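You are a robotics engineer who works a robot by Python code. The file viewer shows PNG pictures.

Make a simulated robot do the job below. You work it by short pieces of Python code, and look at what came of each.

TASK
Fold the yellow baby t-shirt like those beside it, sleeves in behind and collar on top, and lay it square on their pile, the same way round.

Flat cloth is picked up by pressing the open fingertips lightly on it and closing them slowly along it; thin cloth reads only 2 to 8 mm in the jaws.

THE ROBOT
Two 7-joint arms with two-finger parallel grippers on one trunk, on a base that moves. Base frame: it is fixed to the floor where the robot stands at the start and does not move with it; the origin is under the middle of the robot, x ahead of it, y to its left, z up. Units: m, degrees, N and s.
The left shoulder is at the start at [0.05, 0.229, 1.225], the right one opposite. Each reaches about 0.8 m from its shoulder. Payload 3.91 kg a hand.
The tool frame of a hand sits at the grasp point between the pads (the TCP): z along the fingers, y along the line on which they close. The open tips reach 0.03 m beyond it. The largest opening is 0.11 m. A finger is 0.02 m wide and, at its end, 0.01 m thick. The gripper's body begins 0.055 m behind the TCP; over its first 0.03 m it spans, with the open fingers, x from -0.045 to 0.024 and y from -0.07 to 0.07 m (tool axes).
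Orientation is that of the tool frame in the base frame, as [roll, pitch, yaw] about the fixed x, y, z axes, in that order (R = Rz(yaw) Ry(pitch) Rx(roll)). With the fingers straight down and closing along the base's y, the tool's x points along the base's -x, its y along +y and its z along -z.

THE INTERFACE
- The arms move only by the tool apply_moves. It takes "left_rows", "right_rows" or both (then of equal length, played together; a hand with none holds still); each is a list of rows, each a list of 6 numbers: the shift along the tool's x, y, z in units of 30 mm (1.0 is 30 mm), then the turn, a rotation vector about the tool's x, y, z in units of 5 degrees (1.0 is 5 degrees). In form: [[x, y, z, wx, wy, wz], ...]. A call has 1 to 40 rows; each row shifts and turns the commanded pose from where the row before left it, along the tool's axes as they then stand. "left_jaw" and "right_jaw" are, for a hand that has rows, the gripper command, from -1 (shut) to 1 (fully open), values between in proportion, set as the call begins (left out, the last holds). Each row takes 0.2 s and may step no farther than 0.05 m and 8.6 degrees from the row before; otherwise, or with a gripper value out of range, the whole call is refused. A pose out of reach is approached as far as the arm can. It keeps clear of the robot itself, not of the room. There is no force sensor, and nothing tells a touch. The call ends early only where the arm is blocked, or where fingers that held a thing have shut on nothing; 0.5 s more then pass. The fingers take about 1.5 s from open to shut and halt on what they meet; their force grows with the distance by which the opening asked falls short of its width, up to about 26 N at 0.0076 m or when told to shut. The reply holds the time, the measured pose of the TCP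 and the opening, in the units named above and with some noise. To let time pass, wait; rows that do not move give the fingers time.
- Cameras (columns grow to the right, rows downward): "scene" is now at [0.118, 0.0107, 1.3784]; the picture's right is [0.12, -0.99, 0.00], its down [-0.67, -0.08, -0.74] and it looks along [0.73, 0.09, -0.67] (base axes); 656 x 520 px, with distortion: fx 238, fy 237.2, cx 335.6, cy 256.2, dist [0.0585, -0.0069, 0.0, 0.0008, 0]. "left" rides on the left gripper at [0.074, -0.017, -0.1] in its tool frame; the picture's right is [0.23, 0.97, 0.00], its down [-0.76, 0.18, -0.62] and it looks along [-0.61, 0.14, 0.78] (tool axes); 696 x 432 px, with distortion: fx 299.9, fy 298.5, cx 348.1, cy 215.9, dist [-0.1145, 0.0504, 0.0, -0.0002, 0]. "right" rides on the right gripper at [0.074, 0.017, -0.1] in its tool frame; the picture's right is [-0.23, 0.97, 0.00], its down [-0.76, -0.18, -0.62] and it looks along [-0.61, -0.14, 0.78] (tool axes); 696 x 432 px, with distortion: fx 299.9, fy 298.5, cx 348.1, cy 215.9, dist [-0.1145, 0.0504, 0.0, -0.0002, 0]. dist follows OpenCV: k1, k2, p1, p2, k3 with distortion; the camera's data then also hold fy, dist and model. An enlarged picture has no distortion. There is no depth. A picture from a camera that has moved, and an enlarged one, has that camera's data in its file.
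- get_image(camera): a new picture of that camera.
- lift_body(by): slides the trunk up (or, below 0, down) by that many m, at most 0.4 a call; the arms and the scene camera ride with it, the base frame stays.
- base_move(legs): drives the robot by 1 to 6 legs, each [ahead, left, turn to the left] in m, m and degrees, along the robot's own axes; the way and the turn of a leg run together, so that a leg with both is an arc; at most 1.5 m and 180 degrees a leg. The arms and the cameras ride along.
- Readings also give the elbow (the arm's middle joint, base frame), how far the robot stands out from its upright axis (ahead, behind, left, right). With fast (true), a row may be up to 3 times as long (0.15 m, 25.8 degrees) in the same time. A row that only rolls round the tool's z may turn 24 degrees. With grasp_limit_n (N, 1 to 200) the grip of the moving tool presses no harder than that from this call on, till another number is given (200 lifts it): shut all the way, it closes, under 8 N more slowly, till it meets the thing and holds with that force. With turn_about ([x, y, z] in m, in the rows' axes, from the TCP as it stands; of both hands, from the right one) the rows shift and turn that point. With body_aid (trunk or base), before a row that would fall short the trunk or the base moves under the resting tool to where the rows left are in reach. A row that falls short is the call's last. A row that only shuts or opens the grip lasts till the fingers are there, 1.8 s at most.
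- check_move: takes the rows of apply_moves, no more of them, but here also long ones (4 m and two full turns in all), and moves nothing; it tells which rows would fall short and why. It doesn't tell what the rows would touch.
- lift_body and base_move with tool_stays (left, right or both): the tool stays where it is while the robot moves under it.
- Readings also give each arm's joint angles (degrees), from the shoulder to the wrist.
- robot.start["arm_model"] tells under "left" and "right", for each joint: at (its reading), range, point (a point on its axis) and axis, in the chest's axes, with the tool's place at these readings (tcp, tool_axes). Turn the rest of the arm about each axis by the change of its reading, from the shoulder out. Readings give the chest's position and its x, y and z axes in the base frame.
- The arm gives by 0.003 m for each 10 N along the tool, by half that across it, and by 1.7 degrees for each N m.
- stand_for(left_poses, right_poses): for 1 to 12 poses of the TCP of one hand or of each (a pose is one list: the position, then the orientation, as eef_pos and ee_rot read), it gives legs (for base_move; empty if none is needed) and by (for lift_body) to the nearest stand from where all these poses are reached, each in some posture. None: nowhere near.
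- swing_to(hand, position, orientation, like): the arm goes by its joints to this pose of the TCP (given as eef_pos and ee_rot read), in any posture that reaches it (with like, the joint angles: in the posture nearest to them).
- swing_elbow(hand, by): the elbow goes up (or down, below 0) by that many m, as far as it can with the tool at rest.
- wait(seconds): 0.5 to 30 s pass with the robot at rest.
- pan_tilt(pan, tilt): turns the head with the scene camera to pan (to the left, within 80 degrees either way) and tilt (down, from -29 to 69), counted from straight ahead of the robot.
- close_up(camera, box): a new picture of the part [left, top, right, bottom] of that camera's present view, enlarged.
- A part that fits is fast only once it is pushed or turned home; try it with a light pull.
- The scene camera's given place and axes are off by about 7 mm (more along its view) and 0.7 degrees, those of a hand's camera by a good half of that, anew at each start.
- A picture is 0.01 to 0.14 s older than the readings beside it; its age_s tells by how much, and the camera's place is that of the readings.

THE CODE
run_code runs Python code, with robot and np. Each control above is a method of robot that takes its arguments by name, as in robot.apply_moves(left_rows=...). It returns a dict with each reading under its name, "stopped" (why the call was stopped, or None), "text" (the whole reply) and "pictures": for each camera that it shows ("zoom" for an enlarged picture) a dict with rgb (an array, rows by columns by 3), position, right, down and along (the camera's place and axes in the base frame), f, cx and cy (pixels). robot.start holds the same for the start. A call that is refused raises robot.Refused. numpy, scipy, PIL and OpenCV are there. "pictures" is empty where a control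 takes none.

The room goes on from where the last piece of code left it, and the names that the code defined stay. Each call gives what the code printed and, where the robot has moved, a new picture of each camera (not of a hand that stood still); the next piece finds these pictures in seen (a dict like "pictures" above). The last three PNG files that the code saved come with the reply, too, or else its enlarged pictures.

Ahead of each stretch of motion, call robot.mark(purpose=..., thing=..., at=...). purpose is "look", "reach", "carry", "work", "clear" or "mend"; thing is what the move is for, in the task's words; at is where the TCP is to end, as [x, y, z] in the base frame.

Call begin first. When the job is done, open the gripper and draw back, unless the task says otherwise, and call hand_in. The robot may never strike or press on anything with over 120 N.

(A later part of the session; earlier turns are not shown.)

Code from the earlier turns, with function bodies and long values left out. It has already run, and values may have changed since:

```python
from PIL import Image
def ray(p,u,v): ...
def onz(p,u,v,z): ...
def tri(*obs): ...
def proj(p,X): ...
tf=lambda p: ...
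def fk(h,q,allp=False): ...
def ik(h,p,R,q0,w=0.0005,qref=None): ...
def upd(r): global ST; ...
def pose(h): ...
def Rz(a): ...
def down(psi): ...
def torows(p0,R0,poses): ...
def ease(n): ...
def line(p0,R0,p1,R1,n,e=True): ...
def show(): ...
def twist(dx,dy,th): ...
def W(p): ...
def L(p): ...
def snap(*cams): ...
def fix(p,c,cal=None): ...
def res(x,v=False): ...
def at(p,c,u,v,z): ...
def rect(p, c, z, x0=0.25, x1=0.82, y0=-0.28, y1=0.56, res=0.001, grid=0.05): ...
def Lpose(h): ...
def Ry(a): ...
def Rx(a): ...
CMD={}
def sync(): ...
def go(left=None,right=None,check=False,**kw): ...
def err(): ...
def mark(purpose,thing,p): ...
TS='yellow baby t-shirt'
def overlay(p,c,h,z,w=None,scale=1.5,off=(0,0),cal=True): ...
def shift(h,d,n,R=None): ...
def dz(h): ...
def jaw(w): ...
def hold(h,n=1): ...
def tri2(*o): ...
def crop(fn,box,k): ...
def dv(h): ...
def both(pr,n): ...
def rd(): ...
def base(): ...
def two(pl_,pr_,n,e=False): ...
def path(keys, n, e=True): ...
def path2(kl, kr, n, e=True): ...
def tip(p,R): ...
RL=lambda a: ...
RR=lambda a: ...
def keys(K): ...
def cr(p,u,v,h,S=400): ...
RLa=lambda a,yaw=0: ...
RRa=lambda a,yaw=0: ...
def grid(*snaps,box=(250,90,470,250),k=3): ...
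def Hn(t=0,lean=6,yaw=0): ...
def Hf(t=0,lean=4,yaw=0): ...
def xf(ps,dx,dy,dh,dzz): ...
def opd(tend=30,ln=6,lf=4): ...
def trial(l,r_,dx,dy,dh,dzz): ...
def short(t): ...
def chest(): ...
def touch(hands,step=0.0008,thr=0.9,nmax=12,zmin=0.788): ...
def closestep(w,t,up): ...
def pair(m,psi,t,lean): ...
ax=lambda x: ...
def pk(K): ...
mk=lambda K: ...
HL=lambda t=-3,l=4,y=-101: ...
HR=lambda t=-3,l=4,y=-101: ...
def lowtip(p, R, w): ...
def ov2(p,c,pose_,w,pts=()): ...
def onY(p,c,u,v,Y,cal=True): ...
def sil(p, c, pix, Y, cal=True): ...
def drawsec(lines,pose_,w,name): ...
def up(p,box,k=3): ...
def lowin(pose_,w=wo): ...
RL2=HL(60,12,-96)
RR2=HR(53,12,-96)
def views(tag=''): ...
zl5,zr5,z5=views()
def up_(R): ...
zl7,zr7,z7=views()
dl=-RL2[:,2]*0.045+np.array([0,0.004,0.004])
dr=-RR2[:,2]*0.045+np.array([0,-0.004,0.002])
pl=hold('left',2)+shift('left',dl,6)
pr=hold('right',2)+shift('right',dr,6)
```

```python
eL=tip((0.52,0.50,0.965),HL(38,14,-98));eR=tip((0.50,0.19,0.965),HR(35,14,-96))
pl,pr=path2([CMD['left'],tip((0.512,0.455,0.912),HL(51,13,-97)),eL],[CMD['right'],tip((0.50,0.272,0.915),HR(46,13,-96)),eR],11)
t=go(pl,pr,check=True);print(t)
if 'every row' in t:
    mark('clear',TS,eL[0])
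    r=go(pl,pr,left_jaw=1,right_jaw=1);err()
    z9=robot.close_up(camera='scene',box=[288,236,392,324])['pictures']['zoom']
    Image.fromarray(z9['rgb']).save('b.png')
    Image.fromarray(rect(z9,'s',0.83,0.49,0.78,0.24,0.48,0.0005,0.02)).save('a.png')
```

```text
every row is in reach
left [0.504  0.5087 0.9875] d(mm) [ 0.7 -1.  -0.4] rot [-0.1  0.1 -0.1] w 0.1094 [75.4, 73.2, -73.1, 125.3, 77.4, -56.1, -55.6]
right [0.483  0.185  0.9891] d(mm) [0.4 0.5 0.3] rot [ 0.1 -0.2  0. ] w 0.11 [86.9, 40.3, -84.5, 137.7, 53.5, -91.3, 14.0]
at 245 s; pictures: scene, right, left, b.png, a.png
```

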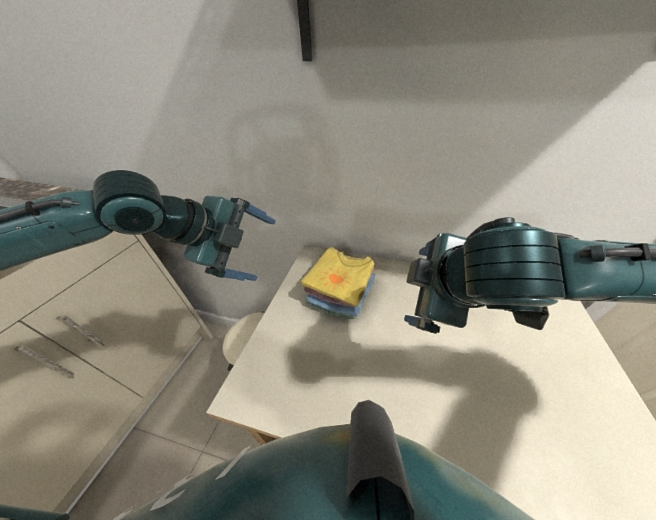

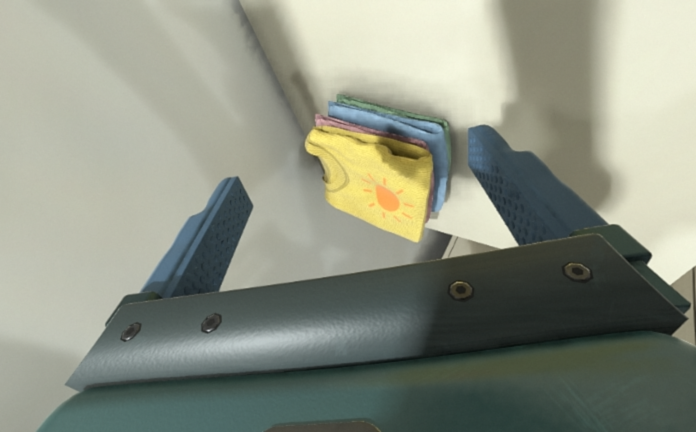

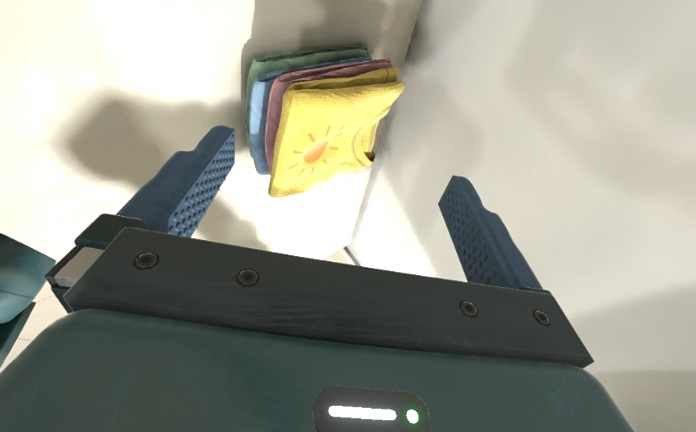

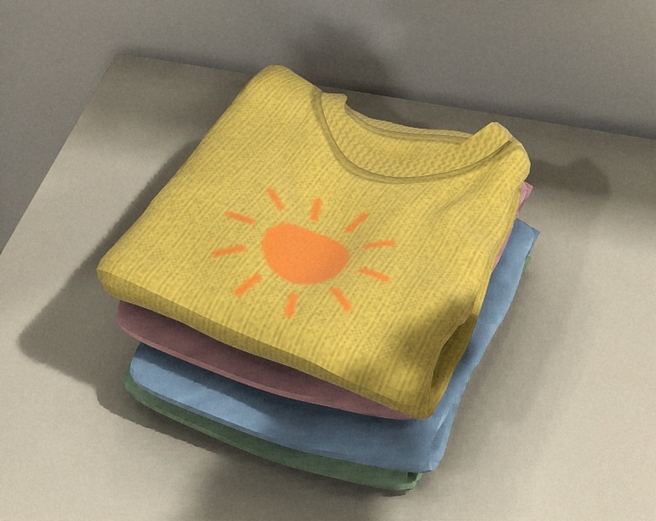

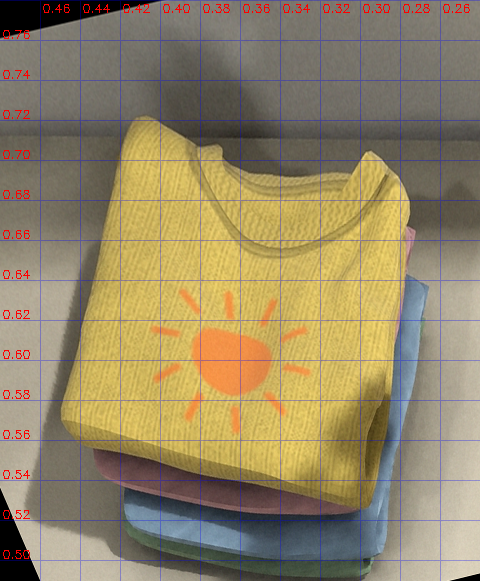

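```python
zl9=robot.close_up(camera='left',box=[200,30,460,210])['pictures']['zoom']
zr9=robot.close_up(camera='right',box=[250,80,510,260])['pictures']['zoom']
Image.fromarray(np.hstack([zl9['rgb'],zr9['rgb']])).save('a.png')
Image.fromarray(np.hstack([rect(zl9,'l',0.82,0.49,0.78,0.24,0.48,0.0005,0.02),rect(zr9,'r',0.82,0.49,0.78,0.24,0.48,0.0005,0.02)])).save('b.png')
sL,sR=seen['left'],seen['right']
P_={'yNL':tri2(('s',z9,98,270),('l',sL,289,88),('r',sR,419,241)),'yNR':tri2(('s',z9,430,415),('l',sL,271,196),('r',sR,432,152)),
'yFL':tri2(('s',z9,273,66),('l',sL,404,85),('r',sR,327,201)),'yFR':tri2(('s',z9,529,158),('r',sR,312,129)),
'pFR':tri2(('s',z9,532,185),('r',sR,316,114)),'pNL':tri2(('s',z9,118,315),('l',sL,276,79))}
for k,v in P_.items():print(k,v)
y=np.array([P_[k][0] for k in('yNL','yNR','yFR','yFL')]);p=np.array([(0.556,0.439),(0.541,0.298),(0.698,0.276),(0.716,0.422)])
for nm,q in(('yellow',y[:,:2]),('pink',p)):
    a=(q[2]+q[3]-q[0]-q[1])/2;b=(q[0]+q[3]-q[1]-q[2])/2
    print(nm,'centre',q.mean(0).round(4),'len',np.linalg.norm(a).round(3),'wid',np.linalg.norm(b).round(3),'yaw',np.degrees(np.arctan2(a[1],a[0])).round(1),np.degrees(np.arctan2(-b[0],b[1])).round(1))
```

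```text
yNL (array([0.5598, 0.4477, 0.8371]), [0.0043, 0.0062, 0.0029])
yNR (array([0.5269, 0.2941, 0.8278]), [0.0028, 0.0039, 0.002])
yFL (array([0.7087, 0.409 , 0.8385]), [0.0021, 0.0041, 0.0029])
yFR (array([0.6779, 0.2765, 0.8327]), [0.0016, 0.0016])
pFR (array([0.689 , 0.2737, 0.8063]), [0.0007, 0.0007])
pNL (array([0.5597, 0.4406, 0.8071]), [0.0048, 0.0048])
yellow centre [0.6183 0.3569] len 0.153 wid 0.147 yaw -10.6 -12.5
pink centre [0.6278 0.3587] len 0.16 wid 0.144 yaw -7.0 -6.6
at 245 s; pictures: a.png, b.png
```

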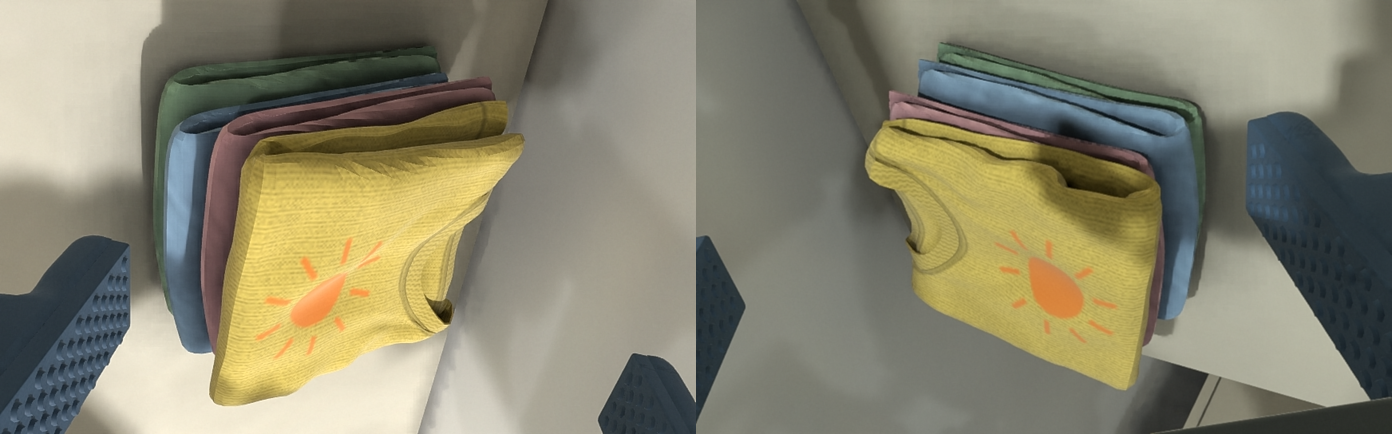

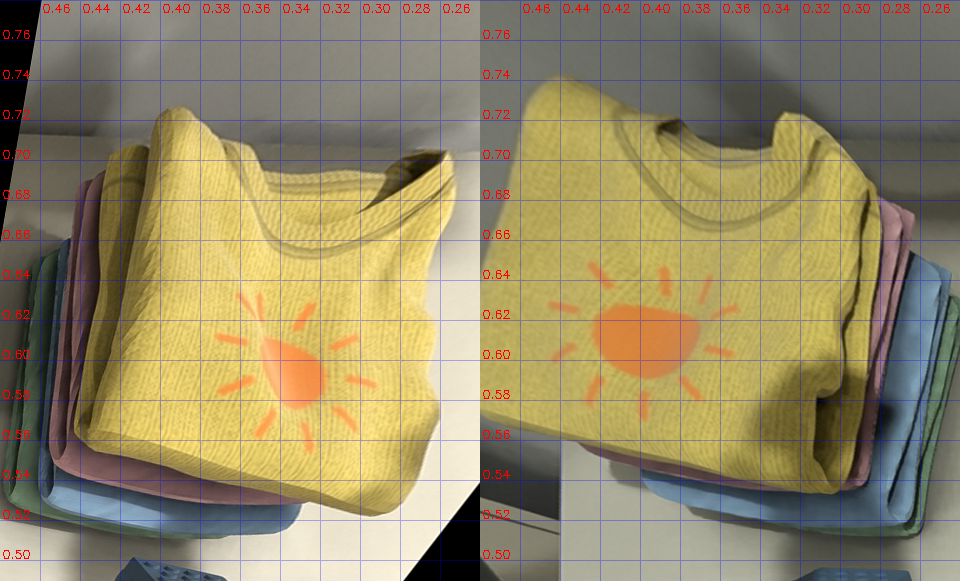

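Request:
hand_in()

```text
Handed in.
```

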